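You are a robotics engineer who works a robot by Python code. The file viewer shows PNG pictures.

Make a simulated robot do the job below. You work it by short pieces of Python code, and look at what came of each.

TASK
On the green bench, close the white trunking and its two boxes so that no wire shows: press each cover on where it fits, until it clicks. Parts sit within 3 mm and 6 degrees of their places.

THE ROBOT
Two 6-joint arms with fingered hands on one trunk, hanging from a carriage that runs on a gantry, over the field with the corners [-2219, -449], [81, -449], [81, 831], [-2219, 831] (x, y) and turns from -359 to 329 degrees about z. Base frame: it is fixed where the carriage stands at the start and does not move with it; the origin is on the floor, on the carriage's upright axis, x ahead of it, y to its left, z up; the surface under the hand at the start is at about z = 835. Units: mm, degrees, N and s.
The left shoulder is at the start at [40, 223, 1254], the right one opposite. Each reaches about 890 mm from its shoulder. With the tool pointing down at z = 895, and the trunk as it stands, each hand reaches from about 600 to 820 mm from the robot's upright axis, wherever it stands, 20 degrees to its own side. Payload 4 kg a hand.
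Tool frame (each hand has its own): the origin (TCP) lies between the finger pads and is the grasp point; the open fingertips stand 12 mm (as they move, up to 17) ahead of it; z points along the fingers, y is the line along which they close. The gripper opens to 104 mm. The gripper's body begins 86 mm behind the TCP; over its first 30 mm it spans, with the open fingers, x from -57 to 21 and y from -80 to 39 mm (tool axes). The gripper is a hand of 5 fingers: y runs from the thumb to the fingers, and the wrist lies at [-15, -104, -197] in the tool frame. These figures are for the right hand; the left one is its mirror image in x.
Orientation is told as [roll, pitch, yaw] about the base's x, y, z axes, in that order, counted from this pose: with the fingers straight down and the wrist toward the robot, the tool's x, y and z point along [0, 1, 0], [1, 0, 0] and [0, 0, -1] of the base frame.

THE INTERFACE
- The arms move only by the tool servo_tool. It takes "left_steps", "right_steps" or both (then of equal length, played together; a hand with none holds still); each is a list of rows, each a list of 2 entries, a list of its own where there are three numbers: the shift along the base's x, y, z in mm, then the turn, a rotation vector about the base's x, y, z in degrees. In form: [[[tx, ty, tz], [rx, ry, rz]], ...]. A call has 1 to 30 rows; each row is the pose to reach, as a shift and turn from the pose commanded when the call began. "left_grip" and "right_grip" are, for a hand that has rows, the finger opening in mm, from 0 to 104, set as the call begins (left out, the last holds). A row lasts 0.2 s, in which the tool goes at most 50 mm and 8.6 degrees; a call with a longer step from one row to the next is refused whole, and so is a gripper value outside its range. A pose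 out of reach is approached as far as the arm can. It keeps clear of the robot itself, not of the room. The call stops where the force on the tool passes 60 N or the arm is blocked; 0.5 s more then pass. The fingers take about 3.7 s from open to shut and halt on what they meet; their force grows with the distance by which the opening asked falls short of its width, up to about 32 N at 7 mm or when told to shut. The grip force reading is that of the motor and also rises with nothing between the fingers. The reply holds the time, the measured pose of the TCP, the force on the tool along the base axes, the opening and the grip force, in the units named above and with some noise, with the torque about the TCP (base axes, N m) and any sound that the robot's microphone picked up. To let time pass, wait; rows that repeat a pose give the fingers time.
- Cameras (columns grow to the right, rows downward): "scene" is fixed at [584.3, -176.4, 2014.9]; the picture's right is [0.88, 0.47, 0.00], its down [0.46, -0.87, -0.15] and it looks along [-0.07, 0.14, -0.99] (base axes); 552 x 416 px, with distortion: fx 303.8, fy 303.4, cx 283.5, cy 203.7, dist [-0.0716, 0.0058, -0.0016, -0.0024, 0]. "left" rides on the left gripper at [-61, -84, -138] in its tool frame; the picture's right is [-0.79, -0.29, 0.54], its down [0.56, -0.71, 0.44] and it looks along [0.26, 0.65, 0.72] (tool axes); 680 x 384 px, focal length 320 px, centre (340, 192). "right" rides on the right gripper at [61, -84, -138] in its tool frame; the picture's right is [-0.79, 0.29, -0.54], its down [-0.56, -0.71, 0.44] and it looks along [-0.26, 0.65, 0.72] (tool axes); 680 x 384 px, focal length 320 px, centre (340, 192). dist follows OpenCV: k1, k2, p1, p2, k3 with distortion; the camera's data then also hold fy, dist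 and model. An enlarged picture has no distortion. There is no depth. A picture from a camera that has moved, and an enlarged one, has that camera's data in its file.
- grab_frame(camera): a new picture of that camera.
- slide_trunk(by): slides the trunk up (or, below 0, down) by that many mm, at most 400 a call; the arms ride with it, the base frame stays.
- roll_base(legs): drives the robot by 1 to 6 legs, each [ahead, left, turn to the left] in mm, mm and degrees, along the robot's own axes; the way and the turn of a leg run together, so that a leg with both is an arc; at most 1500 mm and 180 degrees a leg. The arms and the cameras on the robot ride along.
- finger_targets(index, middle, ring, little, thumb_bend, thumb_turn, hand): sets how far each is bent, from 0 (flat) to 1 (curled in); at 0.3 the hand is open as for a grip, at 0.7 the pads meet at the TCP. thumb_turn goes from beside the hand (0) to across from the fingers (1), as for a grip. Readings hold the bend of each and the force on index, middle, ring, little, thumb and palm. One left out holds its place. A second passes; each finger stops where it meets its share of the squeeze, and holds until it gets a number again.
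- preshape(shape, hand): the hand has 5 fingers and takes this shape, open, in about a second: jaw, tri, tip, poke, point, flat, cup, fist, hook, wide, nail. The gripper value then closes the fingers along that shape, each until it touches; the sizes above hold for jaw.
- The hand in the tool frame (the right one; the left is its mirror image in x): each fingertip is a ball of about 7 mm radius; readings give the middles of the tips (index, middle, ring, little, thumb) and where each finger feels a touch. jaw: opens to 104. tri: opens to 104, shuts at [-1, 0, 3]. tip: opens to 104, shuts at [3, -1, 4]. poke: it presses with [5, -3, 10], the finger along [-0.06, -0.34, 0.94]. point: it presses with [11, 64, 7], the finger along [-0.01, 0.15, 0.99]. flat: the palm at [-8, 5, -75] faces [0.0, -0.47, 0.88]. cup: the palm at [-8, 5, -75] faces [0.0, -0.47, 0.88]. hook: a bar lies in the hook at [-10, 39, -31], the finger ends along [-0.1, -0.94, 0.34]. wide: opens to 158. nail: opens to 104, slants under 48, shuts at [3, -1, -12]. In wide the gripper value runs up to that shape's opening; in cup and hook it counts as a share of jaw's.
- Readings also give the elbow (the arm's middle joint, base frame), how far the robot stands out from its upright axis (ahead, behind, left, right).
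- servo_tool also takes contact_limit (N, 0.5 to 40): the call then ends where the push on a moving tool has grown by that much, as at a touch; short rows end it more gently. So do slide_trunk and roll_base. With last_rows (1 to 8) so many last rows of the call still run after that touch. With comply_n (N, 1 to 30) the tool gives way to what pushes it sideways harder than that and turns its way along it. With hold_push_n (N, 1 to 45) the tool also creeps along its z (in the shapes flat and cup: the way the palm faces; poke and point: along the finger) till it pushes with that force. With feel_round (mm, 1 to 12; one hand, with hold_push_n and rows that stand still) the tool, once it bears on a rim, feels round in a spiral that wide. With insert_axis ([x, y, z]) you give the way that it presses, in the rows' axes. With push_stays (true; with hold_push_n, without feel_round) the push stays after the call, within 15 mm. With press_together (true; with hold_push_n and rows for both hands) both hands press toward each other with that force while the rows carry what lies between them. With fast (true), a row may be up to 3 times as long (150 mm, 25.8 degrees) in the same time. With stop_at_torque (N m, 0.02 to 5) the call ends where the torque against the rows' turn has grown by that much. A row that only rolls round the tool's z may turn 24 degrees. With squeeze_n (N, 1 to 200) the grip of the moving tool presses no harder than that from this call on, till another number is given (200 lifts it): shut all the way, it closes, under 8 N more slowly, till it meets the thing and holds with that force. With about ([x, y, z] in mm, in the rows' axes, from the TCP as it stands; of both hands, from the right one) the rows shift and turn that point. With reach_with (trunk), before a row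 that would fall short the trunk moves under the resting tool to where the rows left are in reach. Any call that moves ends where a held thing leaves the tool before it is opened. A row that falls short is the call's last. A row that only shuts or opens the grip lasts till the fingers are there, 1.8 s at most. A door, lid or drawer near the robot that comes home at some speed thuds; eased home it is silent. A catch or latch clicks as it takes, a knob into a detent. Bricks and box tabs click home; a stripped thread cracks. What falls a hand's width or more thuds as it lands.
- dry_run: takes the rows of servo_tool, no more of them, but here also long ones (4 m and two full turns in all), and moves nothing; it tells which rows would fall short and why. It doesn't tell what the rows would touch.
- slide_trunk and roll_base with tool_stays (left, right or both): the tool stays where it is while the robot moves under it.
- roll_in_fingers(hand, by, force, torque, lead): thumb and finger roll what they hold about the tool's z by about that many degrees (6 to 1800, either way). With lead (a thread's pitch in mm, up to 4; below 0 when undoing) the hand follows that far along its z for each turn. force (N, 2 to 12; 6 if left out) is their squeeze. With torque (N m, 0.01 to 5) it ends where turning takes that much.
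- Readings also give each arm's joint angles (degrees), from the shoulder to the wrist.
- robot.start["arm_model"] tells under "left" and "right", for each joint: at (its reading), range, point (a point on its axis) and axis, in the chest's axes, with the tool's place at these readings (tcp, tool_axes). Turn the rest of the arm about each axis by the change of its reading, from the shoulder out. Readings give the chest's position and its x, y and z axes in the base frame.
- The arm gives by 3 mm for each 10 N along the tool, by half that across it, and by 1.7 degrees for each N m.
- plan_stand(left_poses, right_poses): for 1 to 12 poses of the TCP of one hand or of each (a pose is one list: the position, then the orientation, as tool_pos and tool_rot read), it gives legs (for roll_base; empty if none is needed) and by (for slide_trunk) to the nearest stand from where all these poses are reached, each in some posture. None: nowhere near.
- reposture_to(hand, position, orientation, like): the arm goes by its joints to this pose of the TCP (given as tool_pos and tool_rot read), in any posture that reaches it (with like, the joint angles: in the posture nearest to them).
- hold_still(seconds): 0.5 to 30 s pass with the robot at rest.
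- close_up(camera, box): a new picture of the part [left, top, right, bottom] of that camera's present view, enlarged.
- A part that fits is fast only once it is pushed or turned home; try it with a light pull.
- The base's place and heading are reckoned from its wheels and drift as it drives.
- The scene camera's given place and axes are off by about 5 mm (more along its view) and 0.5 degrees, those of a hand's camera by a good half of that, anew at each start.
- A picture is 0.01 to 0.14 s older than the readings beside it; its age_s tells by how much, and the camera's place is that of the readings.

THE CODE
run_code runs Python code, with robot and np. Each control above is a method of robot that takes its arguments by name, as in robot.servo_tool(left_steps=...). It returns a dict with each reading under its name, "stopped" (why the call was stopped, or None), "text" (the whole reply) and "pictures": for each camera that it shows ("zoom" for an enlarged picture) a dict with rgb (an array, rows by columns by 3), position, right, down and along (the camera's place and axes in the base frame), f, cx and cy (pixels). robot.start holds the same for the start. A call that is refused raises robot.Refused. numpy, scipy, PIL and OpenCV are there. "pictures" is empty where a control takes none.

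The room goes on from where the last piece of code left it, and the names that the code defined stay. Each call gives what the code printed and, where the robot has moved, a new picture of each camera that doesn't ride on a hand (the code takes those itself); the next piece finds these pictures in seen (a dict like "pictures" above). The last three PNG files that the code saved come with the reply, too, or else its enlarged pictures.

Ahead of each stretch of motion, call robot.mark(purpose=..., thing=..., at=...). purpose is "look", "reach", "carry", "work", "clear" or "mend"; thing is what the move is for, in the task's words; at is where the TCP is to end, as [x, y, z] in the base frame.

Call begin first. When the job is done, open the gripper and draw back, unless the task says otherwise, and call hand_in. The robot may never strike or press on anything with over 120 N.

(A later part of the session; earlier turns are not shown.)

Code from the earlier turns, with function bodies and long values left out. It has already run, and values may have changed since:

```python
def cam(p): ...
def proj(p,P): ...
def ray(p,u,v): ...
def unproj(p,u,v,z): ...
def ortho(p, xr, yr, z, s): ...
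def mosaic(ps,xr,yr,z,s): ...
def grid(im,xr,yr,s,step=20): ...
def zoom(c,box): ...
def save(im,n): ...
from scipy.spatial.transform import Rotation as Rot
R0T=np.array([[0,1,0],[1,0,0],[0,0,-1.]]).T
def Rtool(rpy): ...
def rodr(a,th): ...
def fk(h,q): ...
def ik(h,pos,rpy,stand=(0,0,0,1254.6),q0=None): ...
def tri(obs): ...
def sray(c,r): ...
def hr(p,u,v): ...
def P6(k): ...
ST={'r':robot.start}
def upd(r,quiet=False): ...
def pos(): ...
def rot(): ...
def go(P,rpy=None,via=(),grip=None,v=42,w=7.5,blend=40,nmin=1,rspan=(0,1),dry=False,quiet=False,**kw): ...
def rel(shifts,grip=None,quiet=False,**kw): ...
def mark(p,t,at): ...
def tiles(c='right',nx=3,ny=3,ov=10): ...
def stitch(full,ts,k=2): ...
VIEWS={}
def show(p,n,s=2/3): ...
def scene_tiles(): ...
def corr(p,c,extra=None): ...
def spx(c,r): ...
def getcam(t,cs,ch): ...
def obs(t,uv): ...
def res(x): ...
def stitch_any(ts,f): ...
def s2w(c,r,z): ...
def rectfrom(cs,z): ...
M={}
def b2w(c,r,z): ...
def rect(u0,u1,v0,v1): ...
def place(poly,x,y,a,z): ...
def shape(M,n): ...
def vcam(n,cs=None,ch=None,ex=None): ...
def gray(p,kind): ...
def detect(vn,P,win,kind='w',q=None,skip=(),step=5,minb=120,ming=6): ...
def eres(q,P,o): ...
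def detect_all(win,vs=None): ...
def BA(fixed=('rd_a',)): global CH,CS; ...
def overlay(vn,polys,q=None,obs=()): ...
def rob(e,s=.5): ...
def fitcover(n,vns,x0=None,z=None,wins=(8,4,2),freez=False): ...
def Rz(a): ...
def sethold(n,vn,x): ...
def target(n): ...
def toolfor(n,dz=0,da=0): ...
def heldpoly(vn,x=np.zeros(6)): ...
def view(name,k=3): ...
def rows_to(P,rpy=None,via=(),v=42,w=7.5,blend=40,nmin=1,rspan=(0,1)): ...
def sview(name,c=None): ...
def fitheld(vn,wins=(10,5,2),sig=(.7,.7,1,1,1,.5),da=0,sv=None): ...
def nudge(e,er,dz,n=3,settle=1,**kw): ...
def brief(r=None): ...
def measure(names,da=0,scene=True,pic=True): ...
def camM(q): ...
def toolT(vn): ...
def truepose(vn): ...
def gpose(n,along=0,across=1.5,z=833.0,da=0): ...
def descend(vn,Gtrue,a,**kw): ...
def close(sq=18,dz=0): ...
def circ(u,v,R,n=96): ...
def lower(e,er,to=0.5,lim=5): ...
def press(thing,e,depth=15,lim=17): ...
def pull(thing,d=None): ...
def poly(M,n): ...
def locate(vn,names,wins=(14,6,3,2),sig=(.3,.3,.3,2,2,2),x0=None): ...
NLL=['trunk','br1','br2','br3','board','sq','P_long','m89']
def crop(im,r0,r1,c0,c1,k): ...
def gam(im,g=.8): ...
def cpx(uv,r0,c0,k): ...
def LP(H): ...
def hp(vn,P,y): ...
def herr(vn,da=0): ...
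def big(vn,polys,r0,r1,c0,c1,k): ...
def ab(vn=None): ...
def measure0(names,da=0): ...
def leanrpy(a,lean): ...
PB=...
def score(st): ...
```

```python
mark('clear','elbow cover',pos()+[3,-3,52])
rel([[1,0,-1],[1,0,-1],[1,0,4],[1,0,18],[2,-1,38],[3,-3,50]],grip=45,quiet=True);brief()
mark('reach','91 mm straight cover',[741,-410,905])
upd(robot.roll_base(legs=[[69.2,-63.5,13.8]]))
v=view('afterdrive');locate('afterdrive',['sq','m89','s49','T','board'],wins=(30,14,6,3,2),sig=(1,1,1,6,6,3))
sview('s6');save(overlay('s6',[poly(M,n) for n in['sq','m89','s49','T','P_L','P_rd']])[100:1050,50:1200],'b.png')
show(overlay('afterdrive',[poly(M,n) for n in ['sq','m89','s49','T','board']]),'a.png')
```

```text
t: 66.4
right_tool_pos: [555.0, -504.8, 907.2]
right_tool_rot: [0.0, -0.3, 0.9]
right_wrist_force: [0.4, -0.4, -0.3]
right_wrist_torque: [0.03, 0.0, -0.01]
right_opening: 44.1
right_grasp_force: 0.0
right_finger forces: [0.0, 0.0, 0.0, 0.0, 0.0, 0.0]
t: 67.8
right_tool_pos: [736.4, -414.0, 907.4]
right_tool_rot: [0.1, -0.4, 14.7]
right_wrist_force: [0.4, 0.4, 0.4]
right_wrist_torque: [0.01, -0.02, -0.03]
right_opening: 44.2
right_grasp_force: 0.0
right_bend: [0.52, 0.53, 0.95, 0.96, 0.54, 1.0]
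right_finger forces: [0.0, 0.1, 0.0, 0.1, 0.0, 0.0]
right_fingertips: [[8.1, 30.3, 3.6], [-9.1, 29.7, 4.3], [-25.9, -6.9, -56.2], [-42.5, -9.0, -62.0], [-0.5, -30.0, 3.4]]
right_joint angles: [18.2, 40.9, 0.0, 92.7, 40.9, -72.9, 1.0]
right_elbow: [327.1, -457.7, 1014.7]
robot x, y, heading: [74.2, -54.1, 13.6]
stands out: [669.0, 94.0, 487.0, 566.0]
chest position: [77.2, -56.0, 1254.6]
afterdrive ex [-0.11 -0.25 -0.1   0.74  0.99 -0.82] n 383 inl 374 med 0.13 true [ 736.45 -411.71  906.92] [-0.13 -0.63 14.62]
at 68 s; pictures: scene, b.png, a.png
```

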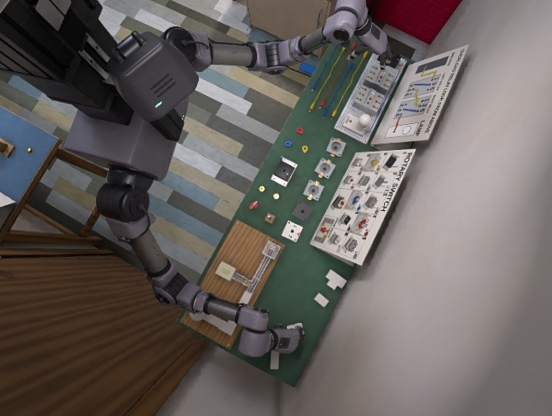

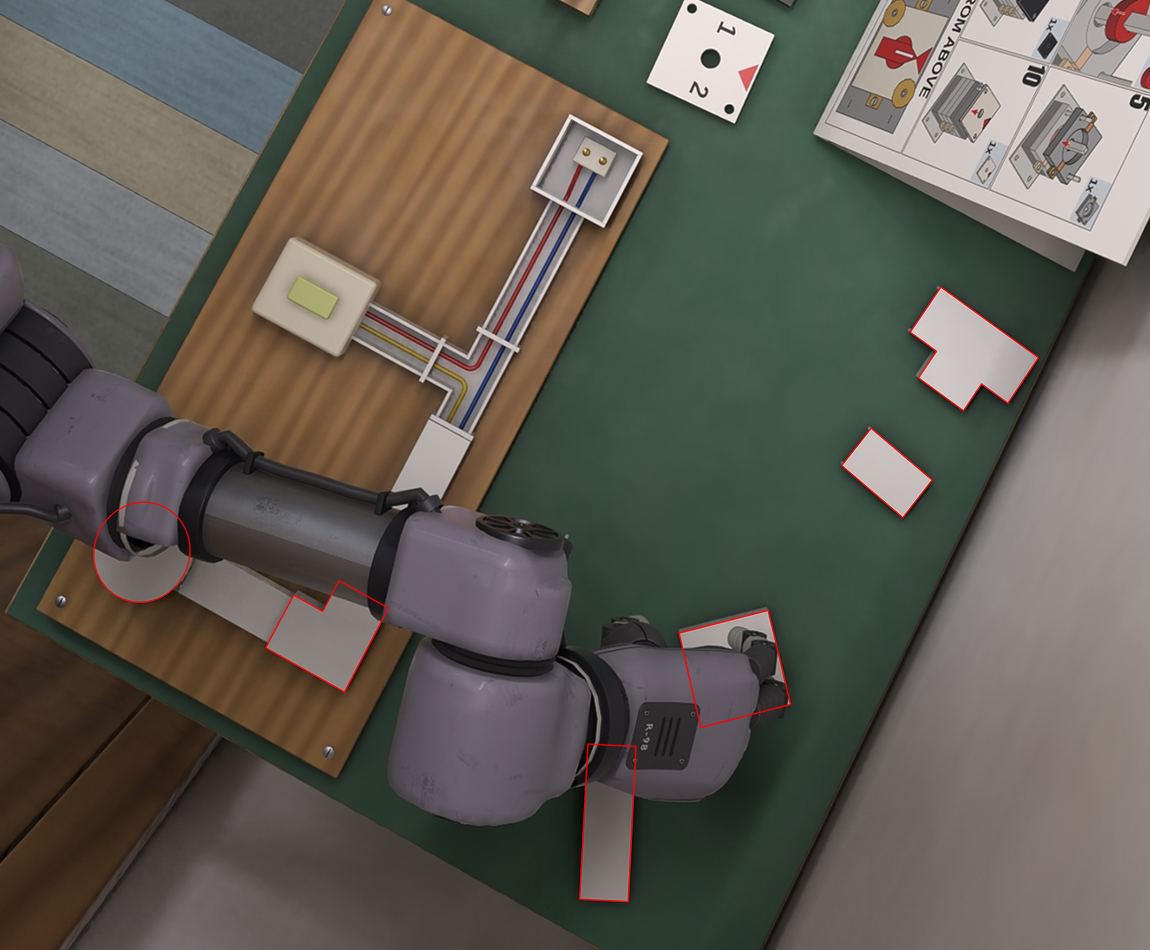

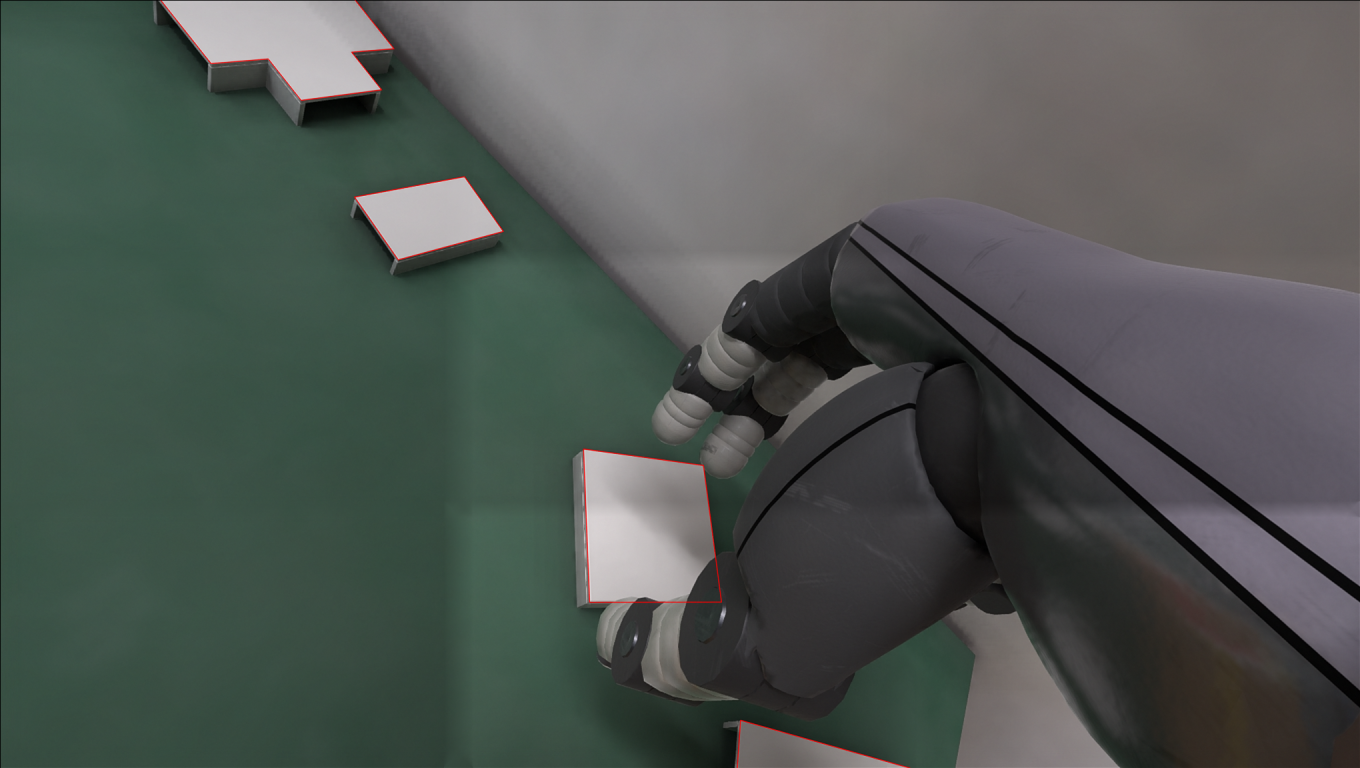

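```python
OFF=np.array([.3,-1.5,0])
G,a=gpose('m89',0,across=.7,z=832.7,da=1);P=G+OFF+[0,0,25]
mark('reach','91 mm straight cover',G)
go(P,[0,0,a],via=[P+[0,8,30]],v=34,blend=30,rspan=(0,.9),quiet=True);brief()
N89=['sq','s49','T','board','P_long','P_L']
v=view('pre89');locate('pre89',N89+['m89'])
x=fitcover('m89',['pre89'])
show(overlay('pre89',[poly(M,n) for n in N89+['m89']]),'b.png')
```

```text
t: 70.0
right_tool_pos: [753.0, -543.2, 856.2]
right_tool_rot: [-0.2, -0.2, 26.1]
right_wrist_force: [-0.2, 0.0, -0.1]
right_wrist_torque: [0.03, 0.02, -0.04]
right_opening: 44.2
right_grasp_force: 0.0
right_finger forces: [0.0, 0.0, 0.0, 0.1, 0.1, 0.1]
pre89 ex [-0.16 -0.19 -0.07 -0.48  1.08  0.  ] n 243 inl 240 med 0.1 true [ 753.12 -542.72  856.91] [-0.4  -0.34 26.02]
m89 [ 752.57 -545.05   25.02  833.29] n 82 inl 79 med 0.07
at 70 s; pictures: scene, b.png
```

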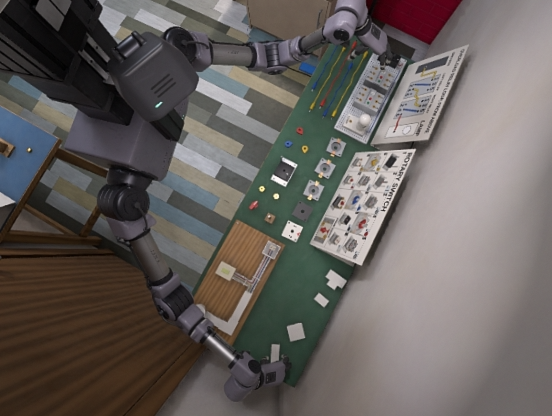

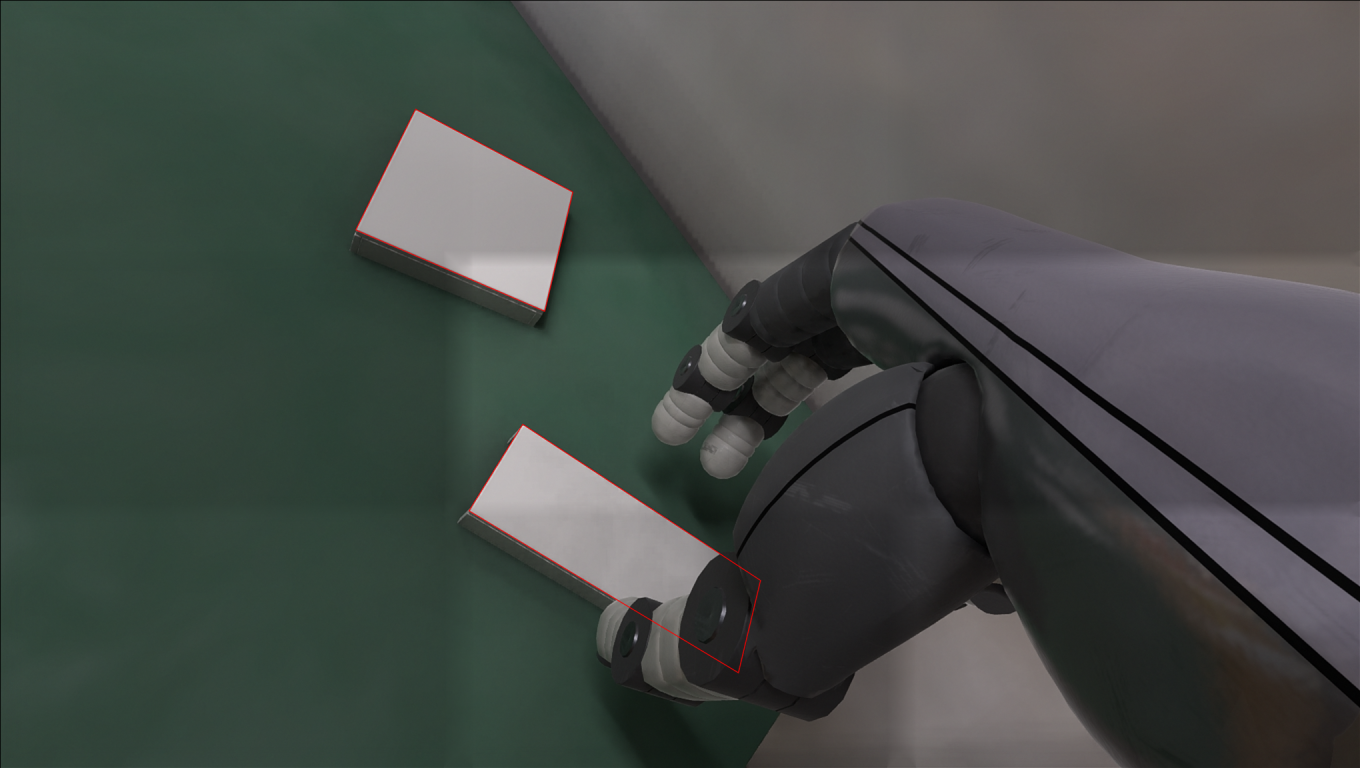

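```python
def pick(n,pre,G,a,names,zt=832.4):
    descend(pre,G,a)
    view('at'+n);locate('at'+n,names);t,_=truepose('at'+n)
    x=fitcover(n,['at'+n],wins=(16,8,4,2));print('tcp in cover frame',Rz(x[2]).T@(t-[x[0],x[1],x[3]]))
    save(big('at'+n,[place(shape(M,n)[0],*x)],500,1150,500,1400,1.4),'a.png')
    assert np.linalg.norm(x[:2]-[M[n+'_x'],M[n+'_y']])<2.5 and len(detect('at'+n,place(shape(M,n)[0],*x),2,minb=70))>25
    close(18,dz=float(np.clip(zt-t[2],-2,.5)))
    view('held'+n);locate('held'+n,names)
    x=fitcover(n,['held'+n],x0=x[:3],wins=(20,10,4,2));sethold(n,'held'+n,x)
    save(big('held'+n,[heldpoly('held'+n)[0]],500,1150,500,1400,1.4),'a.png')
pick('m89','pre89',G,a,N89)
P,rpy=toolfor('m89',19);P=P+OFF+[0,-1.5,0];print(P,rpy)
via=[pos()+[0,0,62],P+[0,-4,22]]
go(P,rpy,via=via,v=38,rspan=(.1,.9),dry=True)
```

```text
t: 71.2
right_tool_pos: [753.5, -545.2, 834.0]
right_tool_rot: [0.2, 0.3, 26.0]
right_wrist_force: [-0.3, 0.0, 0.3]
right_wrist_torque: [0.01, -0.01, 0.02]
right_opening: 44.2
right_grasp_force: 0.0
right_finger forces: [0.0, 0.0, 0.0, 0.0, 0.1, 0.1]
atm89 ex [-0.13  0.04 -0.09 -0.6   0.84  0.58] n 160 inl 160 med 0.05 true [ 754.32 -544.56  833.81] [ 0.16  0.29 26.01]
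m89 [ 752.57 -545.23   25.02  833.29] n 87 inl 84 med 0.05
tcp in cover frame [ 1.87 -0.13  0.52]
t: 72.8
right_tool_pos: [754.3, -546.5, 832.8]
right_tool_rot: [0.2, 0.3, 26.0]
right_wrist_force: [1.0, -0.2, 1.1]
right_mean force: [0.33, 0.06, 1.76]
right_wrist_torque: [0.02, -0.01, 0.02]
right_opening: 22.6
right_grasp_force: 18.4
right_finger forces: [10.2, 8.4, 0.0, 0.0, 17.1, 0.1]
right_touch: [[8.1, 14.6, 5.1], [-10.1, 13.7, 4.9], -, -, [-1.5, -15.6, 3.1]]
heldm89 ex [-0.07 -0.04 -0.1   1.12  1.7   1.87] n 160 inl 160 med 0.05 true [ 754.76 -545.31  832.67] [ 0.12  0.25 26.  ]
m89 [ 753.47 -544.93   25.2   833.29] n 72 inl 60 med 0.18
in tool [ 0.91 -0.99 -0.62]
[ 553.61 -274.23  872.87] [0.12 0.25 0.92]
15 every row is in reach
right fingertips at the last pose, as now bent (base frame): [[572.0, -267.0, 868.0], [572.0, -284.0, 868.0], [547.0, -301.0, 932.0], [544.0, -317.0, 937.0], [532.0, -275.0, 869.0]]
at 73 s; pictures: scene, a.png
```

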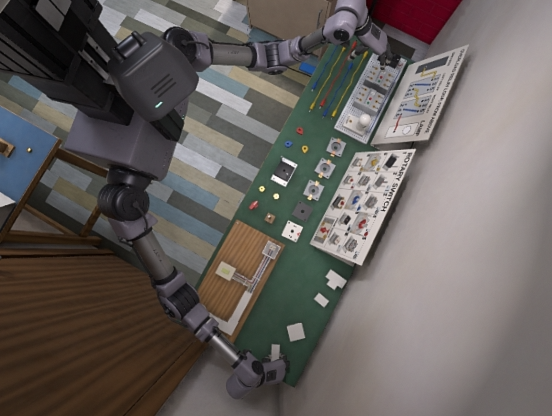

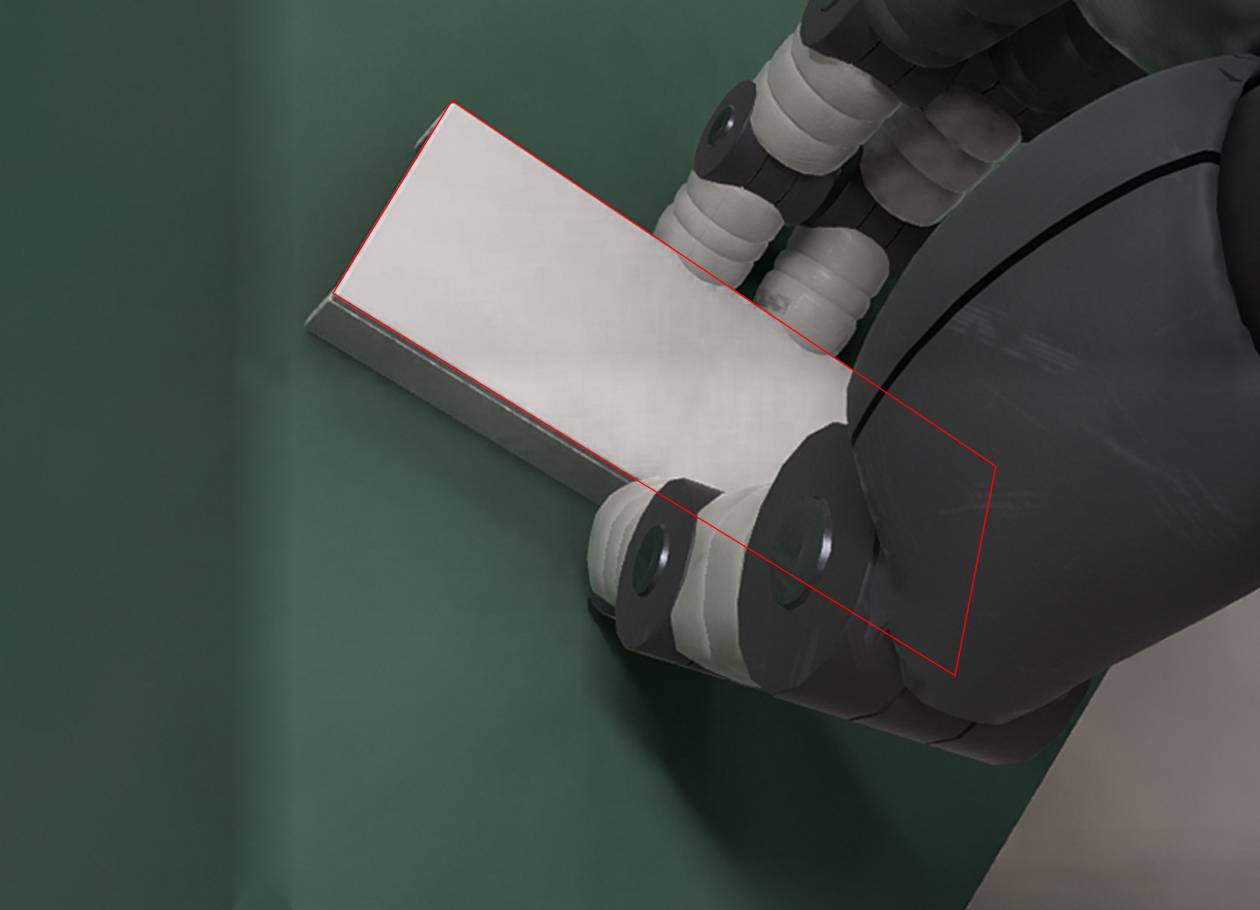

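```python
P=P+[0,-.7,0]
mark('carry','91 mm straight cover',toolfor('m89')[0])
go(P,rpy,via=via,v=38,rspan=(.1,.9))
NP89=['trunk','br1','br2','br3','box','board','T','s49','P_long']
e,er=measure(NP89)
show(overlay(ST['vn'],[poly(M,n) for n in NP89]),'b.png');save(overlay('s'+ST['vn'],[heldpoly(ST['vn'])[0]]),'c.png')
```

```text
t: 76.3
right_tool_pos: [551.9, -275.8, 871.3]
right_tool_rot: [0.0, 0.3, 1.0]
right_wrist_force: [0.3, -0.1, -0.1]
right_wrist_torque: [0.03, -0.02, 0.0]
right_opening: 22.4
right_grasp_force: 18.3
right_bend: [0.61, 0.61, 1.0, 1.0, 0.61, 1.0]
right_finger forces: [8.8, 8.4, 0.0, 0.0, 17.1, 0.1]
right_fingertips: [[6.8, 19.0, 4.4], [-9.6, 18.7, 3.3], [-27.1, -5.2, -66.0], [-43.6, -7.2, -70.3], [-0.7, -21.1, 3.0]]
right_touch: [[7.2, 14.0, 3.4], [-10.6, 13.4, 4.3], -, -, [-1.5, -16.5, 3.1]]
right_joint angles: [-7.3, 12.1, 0.0, 130.5, 1.3, -87.6, 18.6]
right_elbow: [174.3, -335.0, 915.9]
right joints allow a turn about the tool's z of: [80.0, -110.0]
robot x, y, heading: [74.6, -54.3, 13.6]
stands out: [668.0, 94.0, 487.0, 393.0]
chest position: [77.5, -56.2, 1254.6]
h17 ex [ 0.06 -0.02 -0.01 -0.45  0.52  0.67] n 526 inl 520 med 0.11 true [ 551.74 -275.24  871.38] [0.1  0.14 0.98]
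held change [-1.04  0.91  0.05  0.03 -0.44 -0.29] inl [(77, 80), (44, 44)] | cover minus target [-2.01 -3.99 17.8 ] rot [-1.06  0.79  0.1 ]
at 76 s; pictures: scene, a.png, b.png, c.png
```

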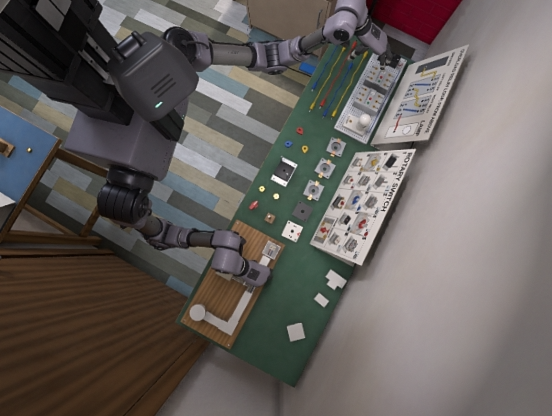

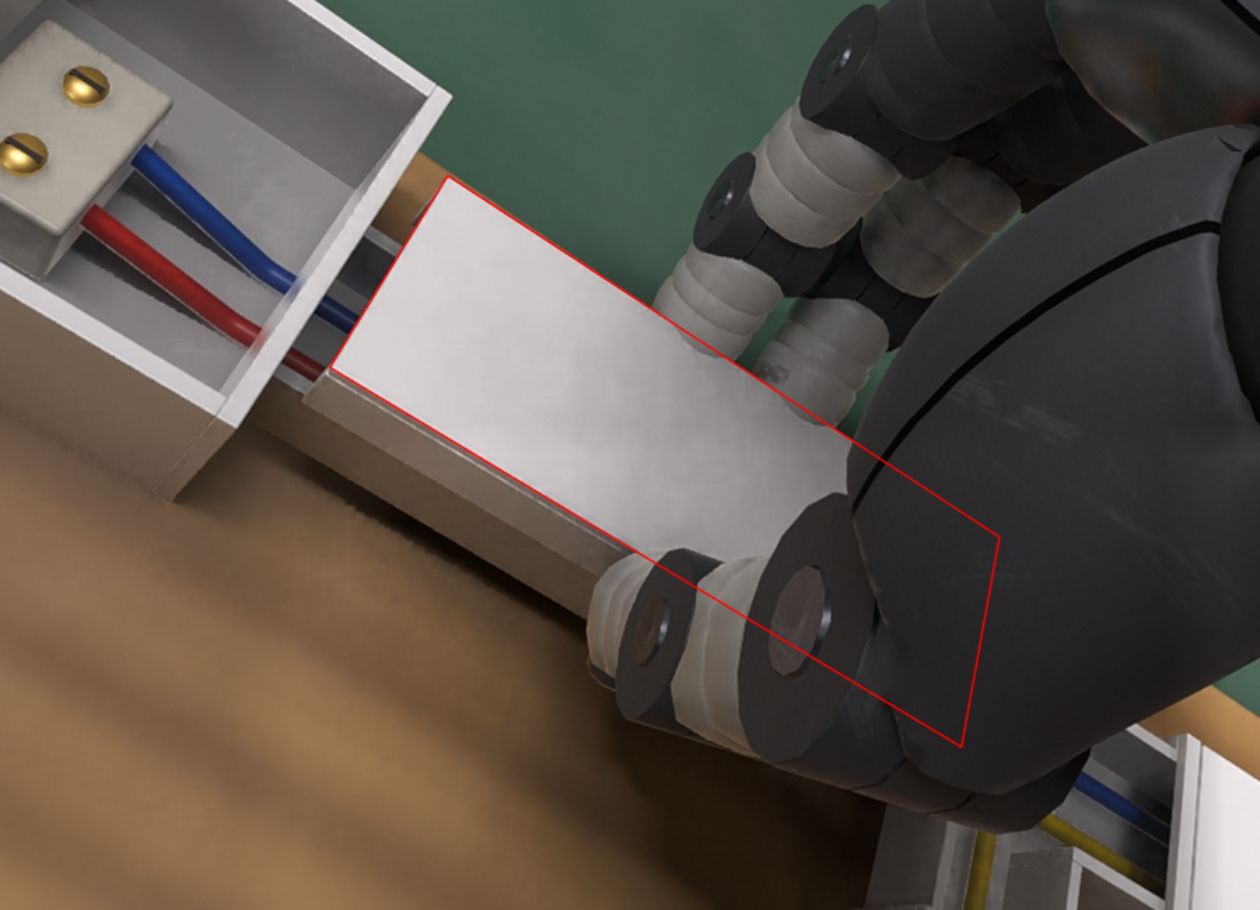

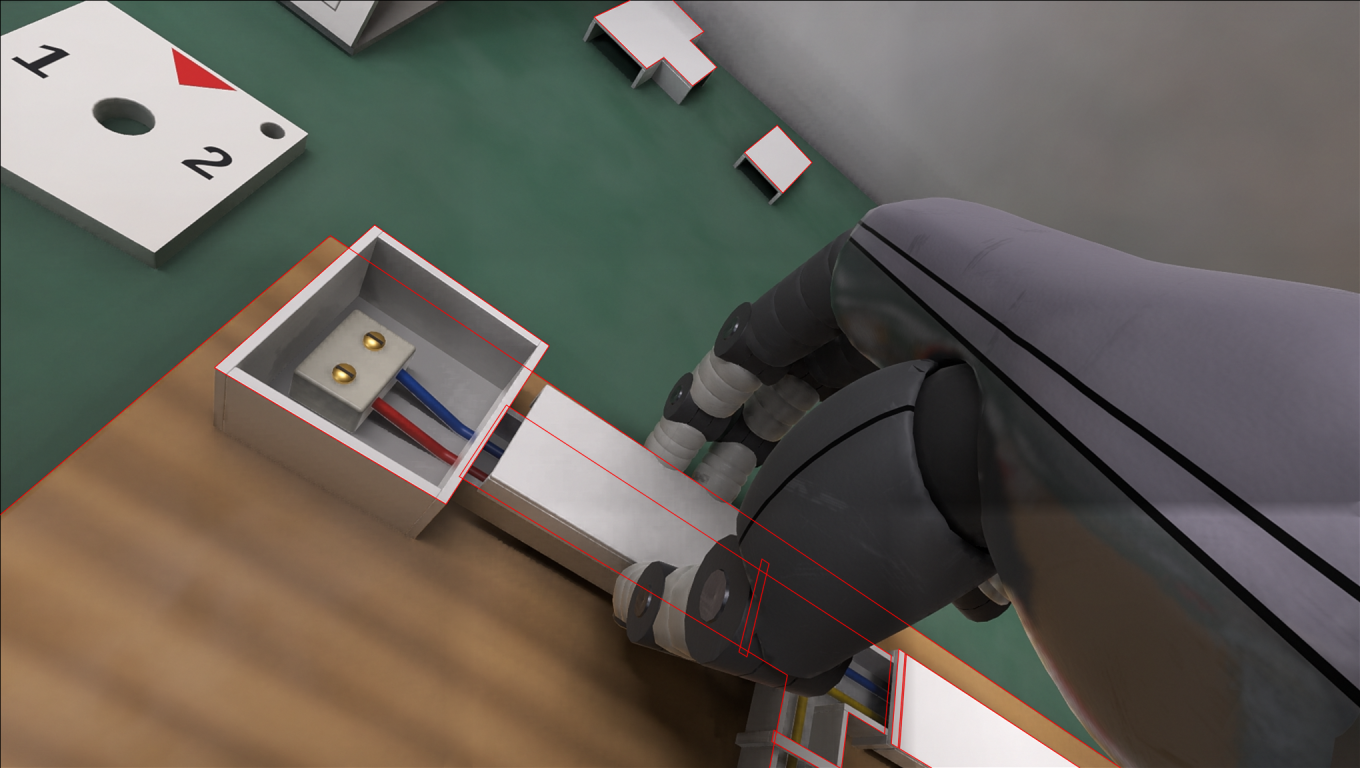

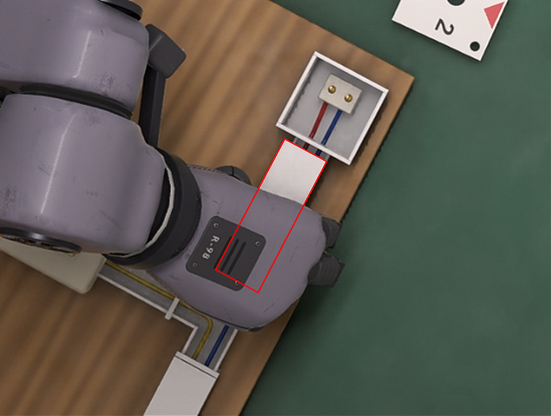

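```python
nudge(e+[0,-.1,0],er*[.8,.8,.9],12.3,quiet=True,contact_limit=5,about=ab());brief()
e,er=measure(NP89)
```

```text
t: 77.5
right_tool_pos: [554.1, -271.0, 865.9]
right_tool_rot: [0.9, -0.4, 1.0]
right_wrist_force: [1.0, 0.2, -0.1]
right_wrist_torque: [0.02, 0.03, 0.02]
right_opening: 22.4
right_grasp_force: 17.3
right_finger forces: [8.8, 8.4, 0.0, 0.0, 17.2, 0.0]
right_touch: [[7.4, 14.6, 3.7], [-10.1, 14.1, 3.8], -, -, [-0.5, -16.5, 2.7]]
h18 ex [ 0.07 -0.09 -0.06 -0.25 -0.69 -0.29] n 505 inl 498 med 0.12 true [ 554.13 -271.61  866.45] [ 0.9  -0.46  0.99]
held change [-0.34  0.06 -0.17 -0.01 -0.1  -0.18] inl [(78, 79), (44, 44)] | cover minus target [ 0.27 -0.39 13.05] rot [-0.59  0.26 -0.06]
at 78 s; pictures: scene, a.png
```

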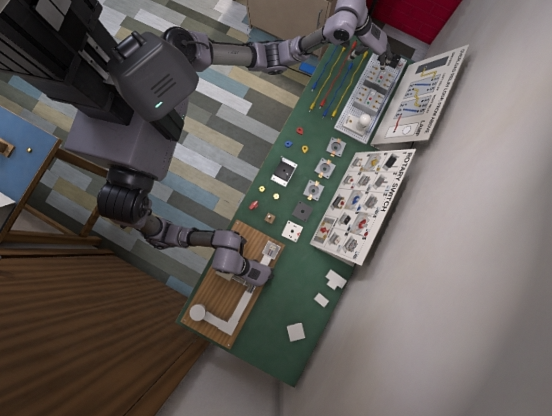

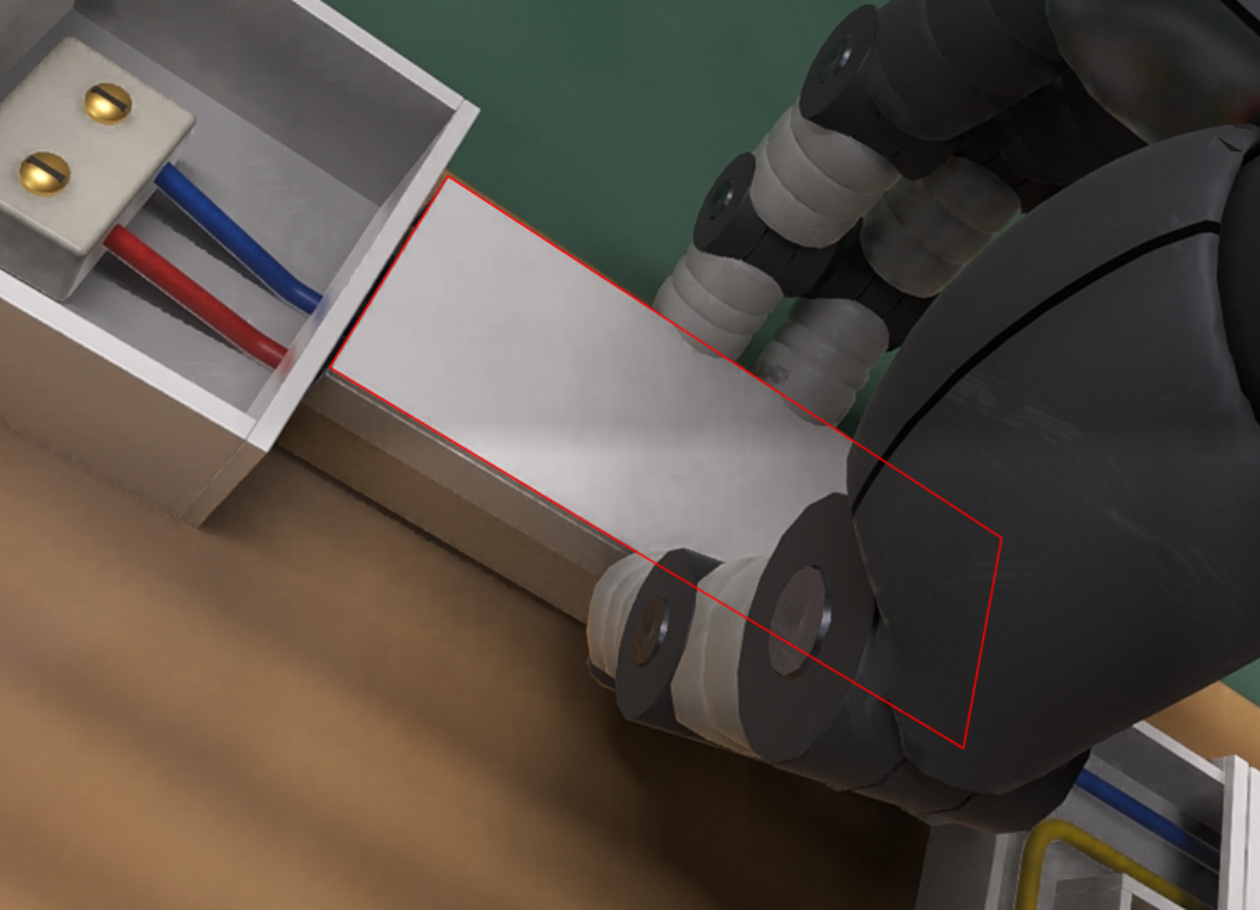

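```python
lower(e+[0,-.4,0],er*[.6,.5,0],to=3,lim=4)
e,er=measure(NP89)
```

```text
t: 78.8
right_tool_pos: [554.9, -272.3, 856.4]
right_tool_rot: [1.6, -0.6, 1.0]
right_wrist_force: [-0.7, -0.6, 0.3]
right_wrist_torque: [-0.02, 0.01, 0.05]
right_opening: 22.1
right_grasp_force: 18.4
right_finger forces: [8.7, 8.4, 0.0, 0.0, 17.6, 0.0]
right_touch: [[7.3, 14.5, 4.2], [-9.8, 13.7, 4.0], -, -, [-1.2, -16.4, 3.2]]
h19 ex [ 0.05  0.01 -0.08  0.09  0.7  -0.42] n 487 inl 478 med 0.12 true [ 554.56 -271.01  856.28] [ 1.59 -0.61  0.98]
held change [ 0.07  0.08  0.15  0.   -0.11  0.01] inl [(38, 39), (32, 32)] | cover minus target [0.58 0.19 2.86] rot [0.17 0.2  0.1 ]
at 79 s; pictures: scene, a.png
```

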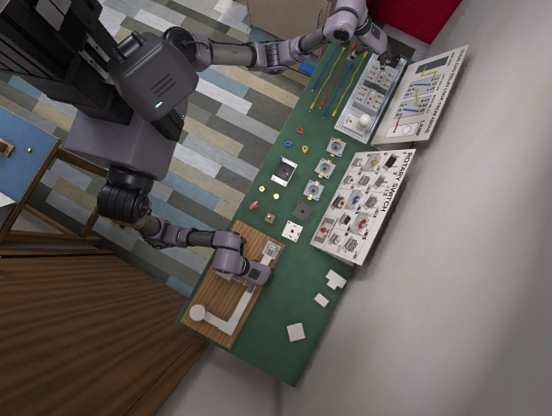

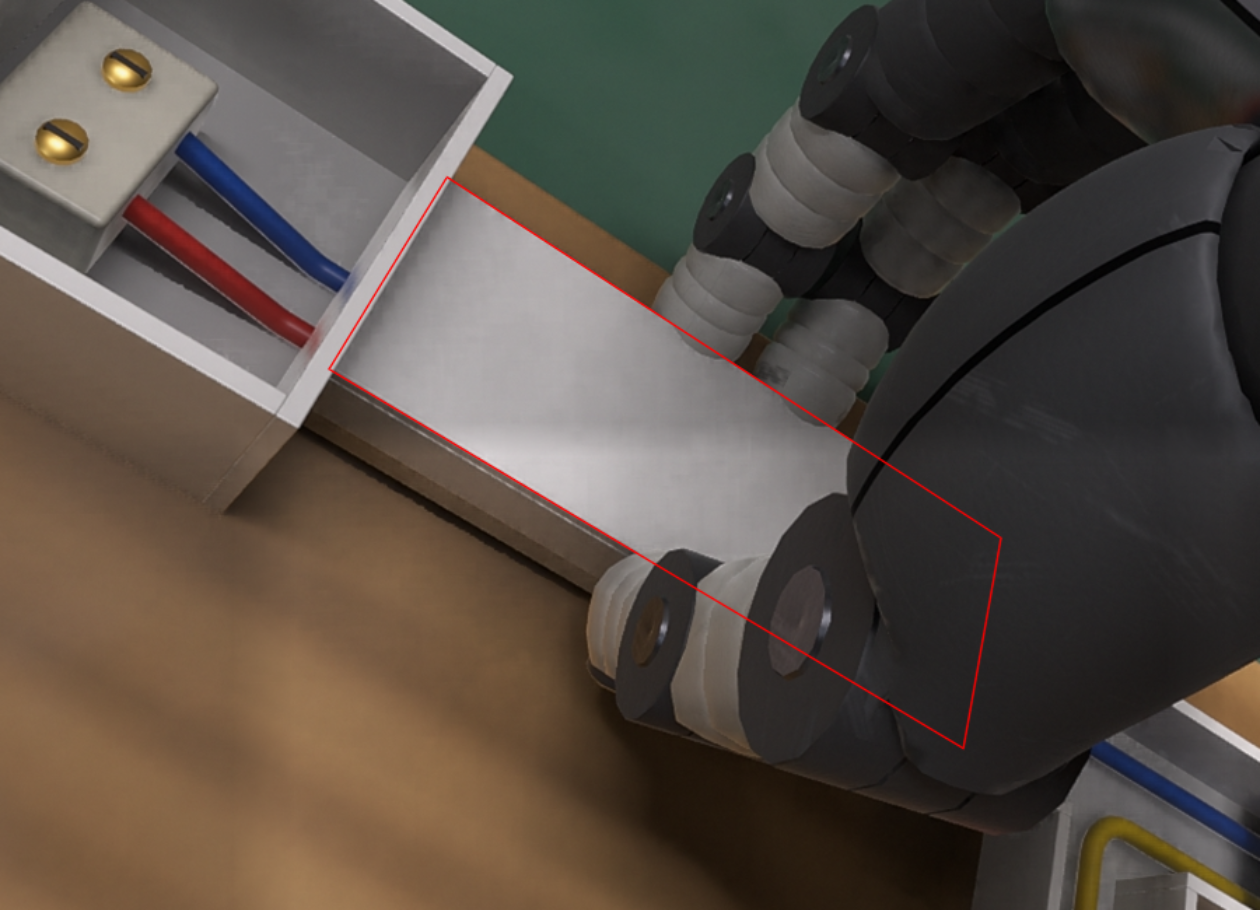

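```python
press('91 mm straight cover',e)
assert ST['r'].get('heard')
f=pull('91 mm straight cover')
e,er=measure0(NP89)
G,a=gpose('sq',0.5,across=.7,z=832.7,da=1);P=G+OFF+[0,0,25]
via=[pos()+[0,0,45],P+[-6,6,36]]
go(P,[0,0,a],via=via,blend=30,rspan=(.1,.9),dry=True)
```

```text
t: 80.9
right_tool_pos: [556.1, -270.7, 852.0]
right_tool_rot: [1.5, -0.8, 1.0]
right_wrist_force: [0.2, -2.5, 2.8]
right_wrist_torque: [-0.01, -0.08, 0.01]
right_opening: 21.3
right_grasp_force: 18.2
right_finger forces: [8.6, 8.9, 0.0, 0.0, 17.7, 0.0]
right_touch: [[6.9, 13.5, 4.0], [-9.8, 13.3, 4.2], -, -, [-0.1, -17.6, 2.7]]
heard: snap
stopped in row 8 (right hand): the force on the tool changed by as much as was asked; the commanded pose now lies on the row's line, as far along as the tool got
t: 81.9
right_tool_pos: [553.9, -271.4, 852.2]
right_tool_rot: [1.5, -0.7, 1.0]
right_wrist_force: [2.8, -2.6, -5.7]
right_mean force: [2.83, -3.01, -6.2]
right_wrist_torque: [-0.01, -0.1, -0.04]
right_opening: 21.5
right_grasp_force: 17.8
right_finger forces: [9.9, 9.7, 0.0, 0.1, 16.6, 0.1]
right_touch: [[6.5, 13.6, 3.8], [-10.0, 14.0, 4.1], -, -, [0.7, -15.8, 3.5]]
h20 ex [ 0.    0.01 -0.07  0.75  1.06 -0.7 ] n 478 inl 467 med 0.1 true [ 554.2  -270.92  852.77] [ 1.53 -0.66  0.96]
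cover minus target [ 0.22  0.29 -0.65] rot [0.11 0.15 0.07]
12 every row is in reach
right fingertips at the last pose, as now bent (base frame): [[790.0, -410.0, 857.0], [801.0, -423.0, 857.0], [796.0, -451.0, 927.0], [805.0, -464.0, 932.0], [766.0, -442.0, 858.0]]
at 82 s; pictures: scene, a.png, c.png
```

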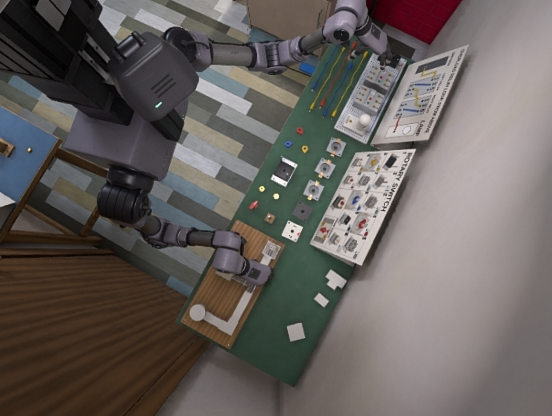

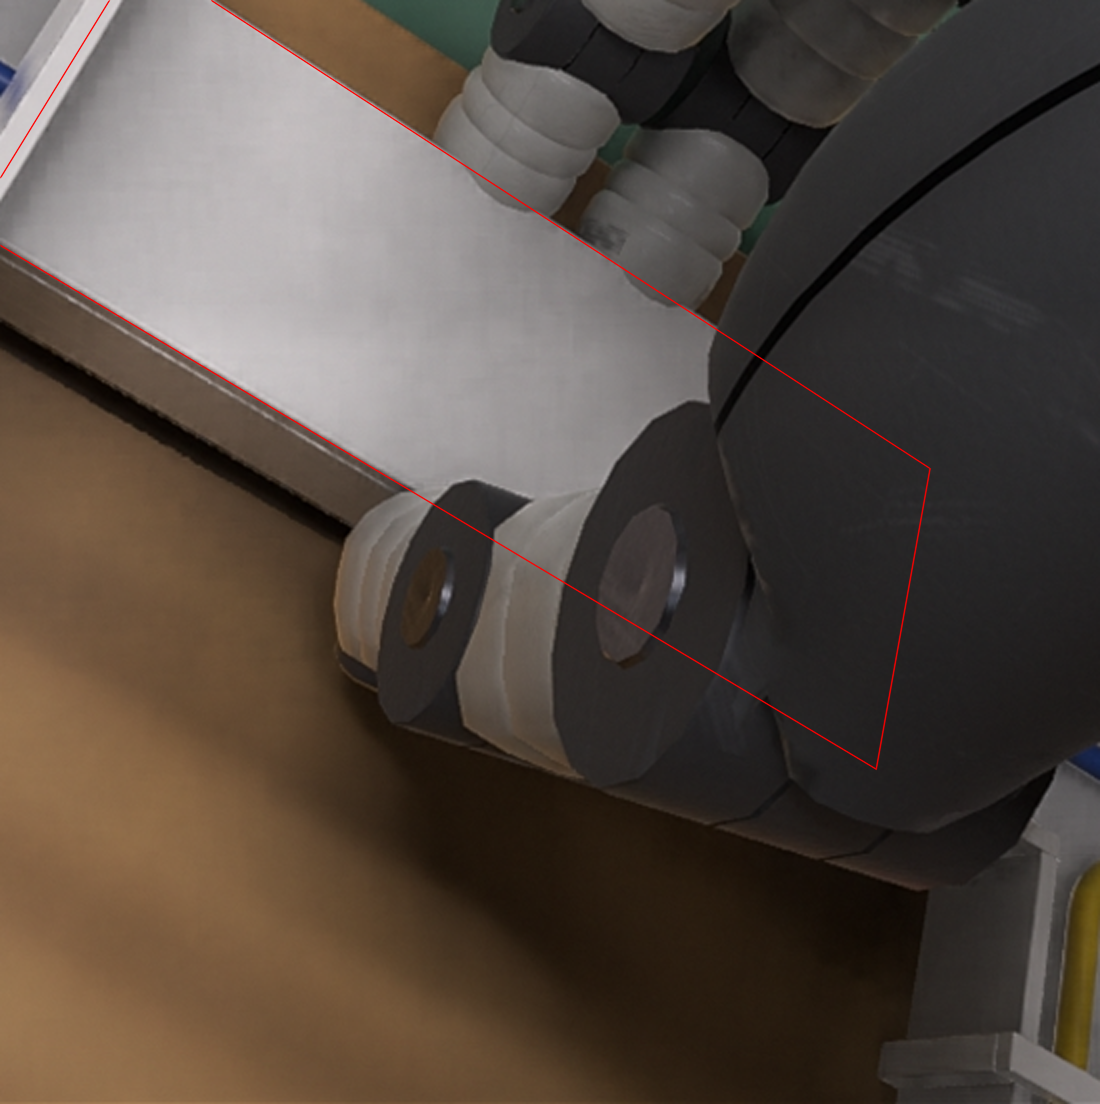

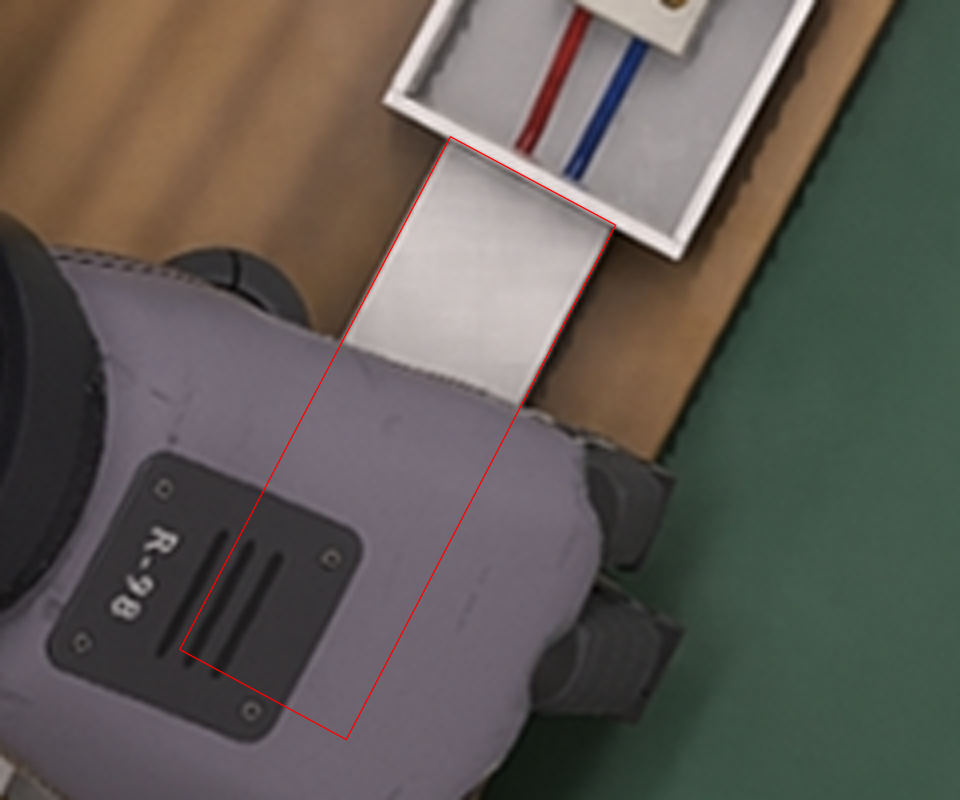

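```python
mark('clear','91 mm straight cover',pos())
rel([[.5,-.5,-3]],grip=72,quiet=True);brief()
mark('reach','square lid',G)
go(P,[0,0,a],via=via,blend=30,rspan=(.1,.9),quiet=True);brief()
NSQ=['s49','T','board','P_m89','box']
v=view('presq');locate('presq',NSQ+['sq'])
x=fitcover('sq',['presq'])
show(overlay('presq',[poly(M,n) for n in NSQ+['sq']]),'b.png')
sview('s7');save(VIEWS['s7']['rgb'][100:1050,50:1200],'c.png')
```

```text
t: 82.6
right_tool_pos: [554.0, -271.4, 852.0]
right_tool_rot: [1.5, -0.7, 1.0]
right_wrist_force: [0.5, -0.7, 0.2]
right_wrist_torque: [0.03, -0.03, 0.0]
right_opening: 24.9
right_grasp_force: 0.0
right_finger forces: [0.6, 0.7, 0.0, 0.0, 0.7, 0.0]
right_touch: [[6.6, 13.9, 4.4], [-9.9, 13.4, 4.8], -, -, [-1.3, -16.5, 3.9]]
t: 85.7
right_tool_pos: [782.2, -428.6, 857.5]
right_tool_rot: [-0.1, 0.2, 42.1]
right_wrist_force: [0.7, 1.1, 0.3]
right_wrist_torque: [0.0, 0.01, 0.0]
right_opening: 73.6
right_grasp_force: 0.1
right_finger forces: [0.0, 0.1, 0.0, 0.0, 0.0, 0.0]
presq ex [-0.2  -0.24 -0.04  0.06  1.3   0.77] n 278 inl 276 med 0.12 true [ 783.26 -426.69  858.2 ] [-0.34  0.08 42.02]
sq [ 780.31 -427.97   41.42  832.68] n 118 inl 116 med 0.12
at 86 s; pictures: scene, b.png, c.png
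```

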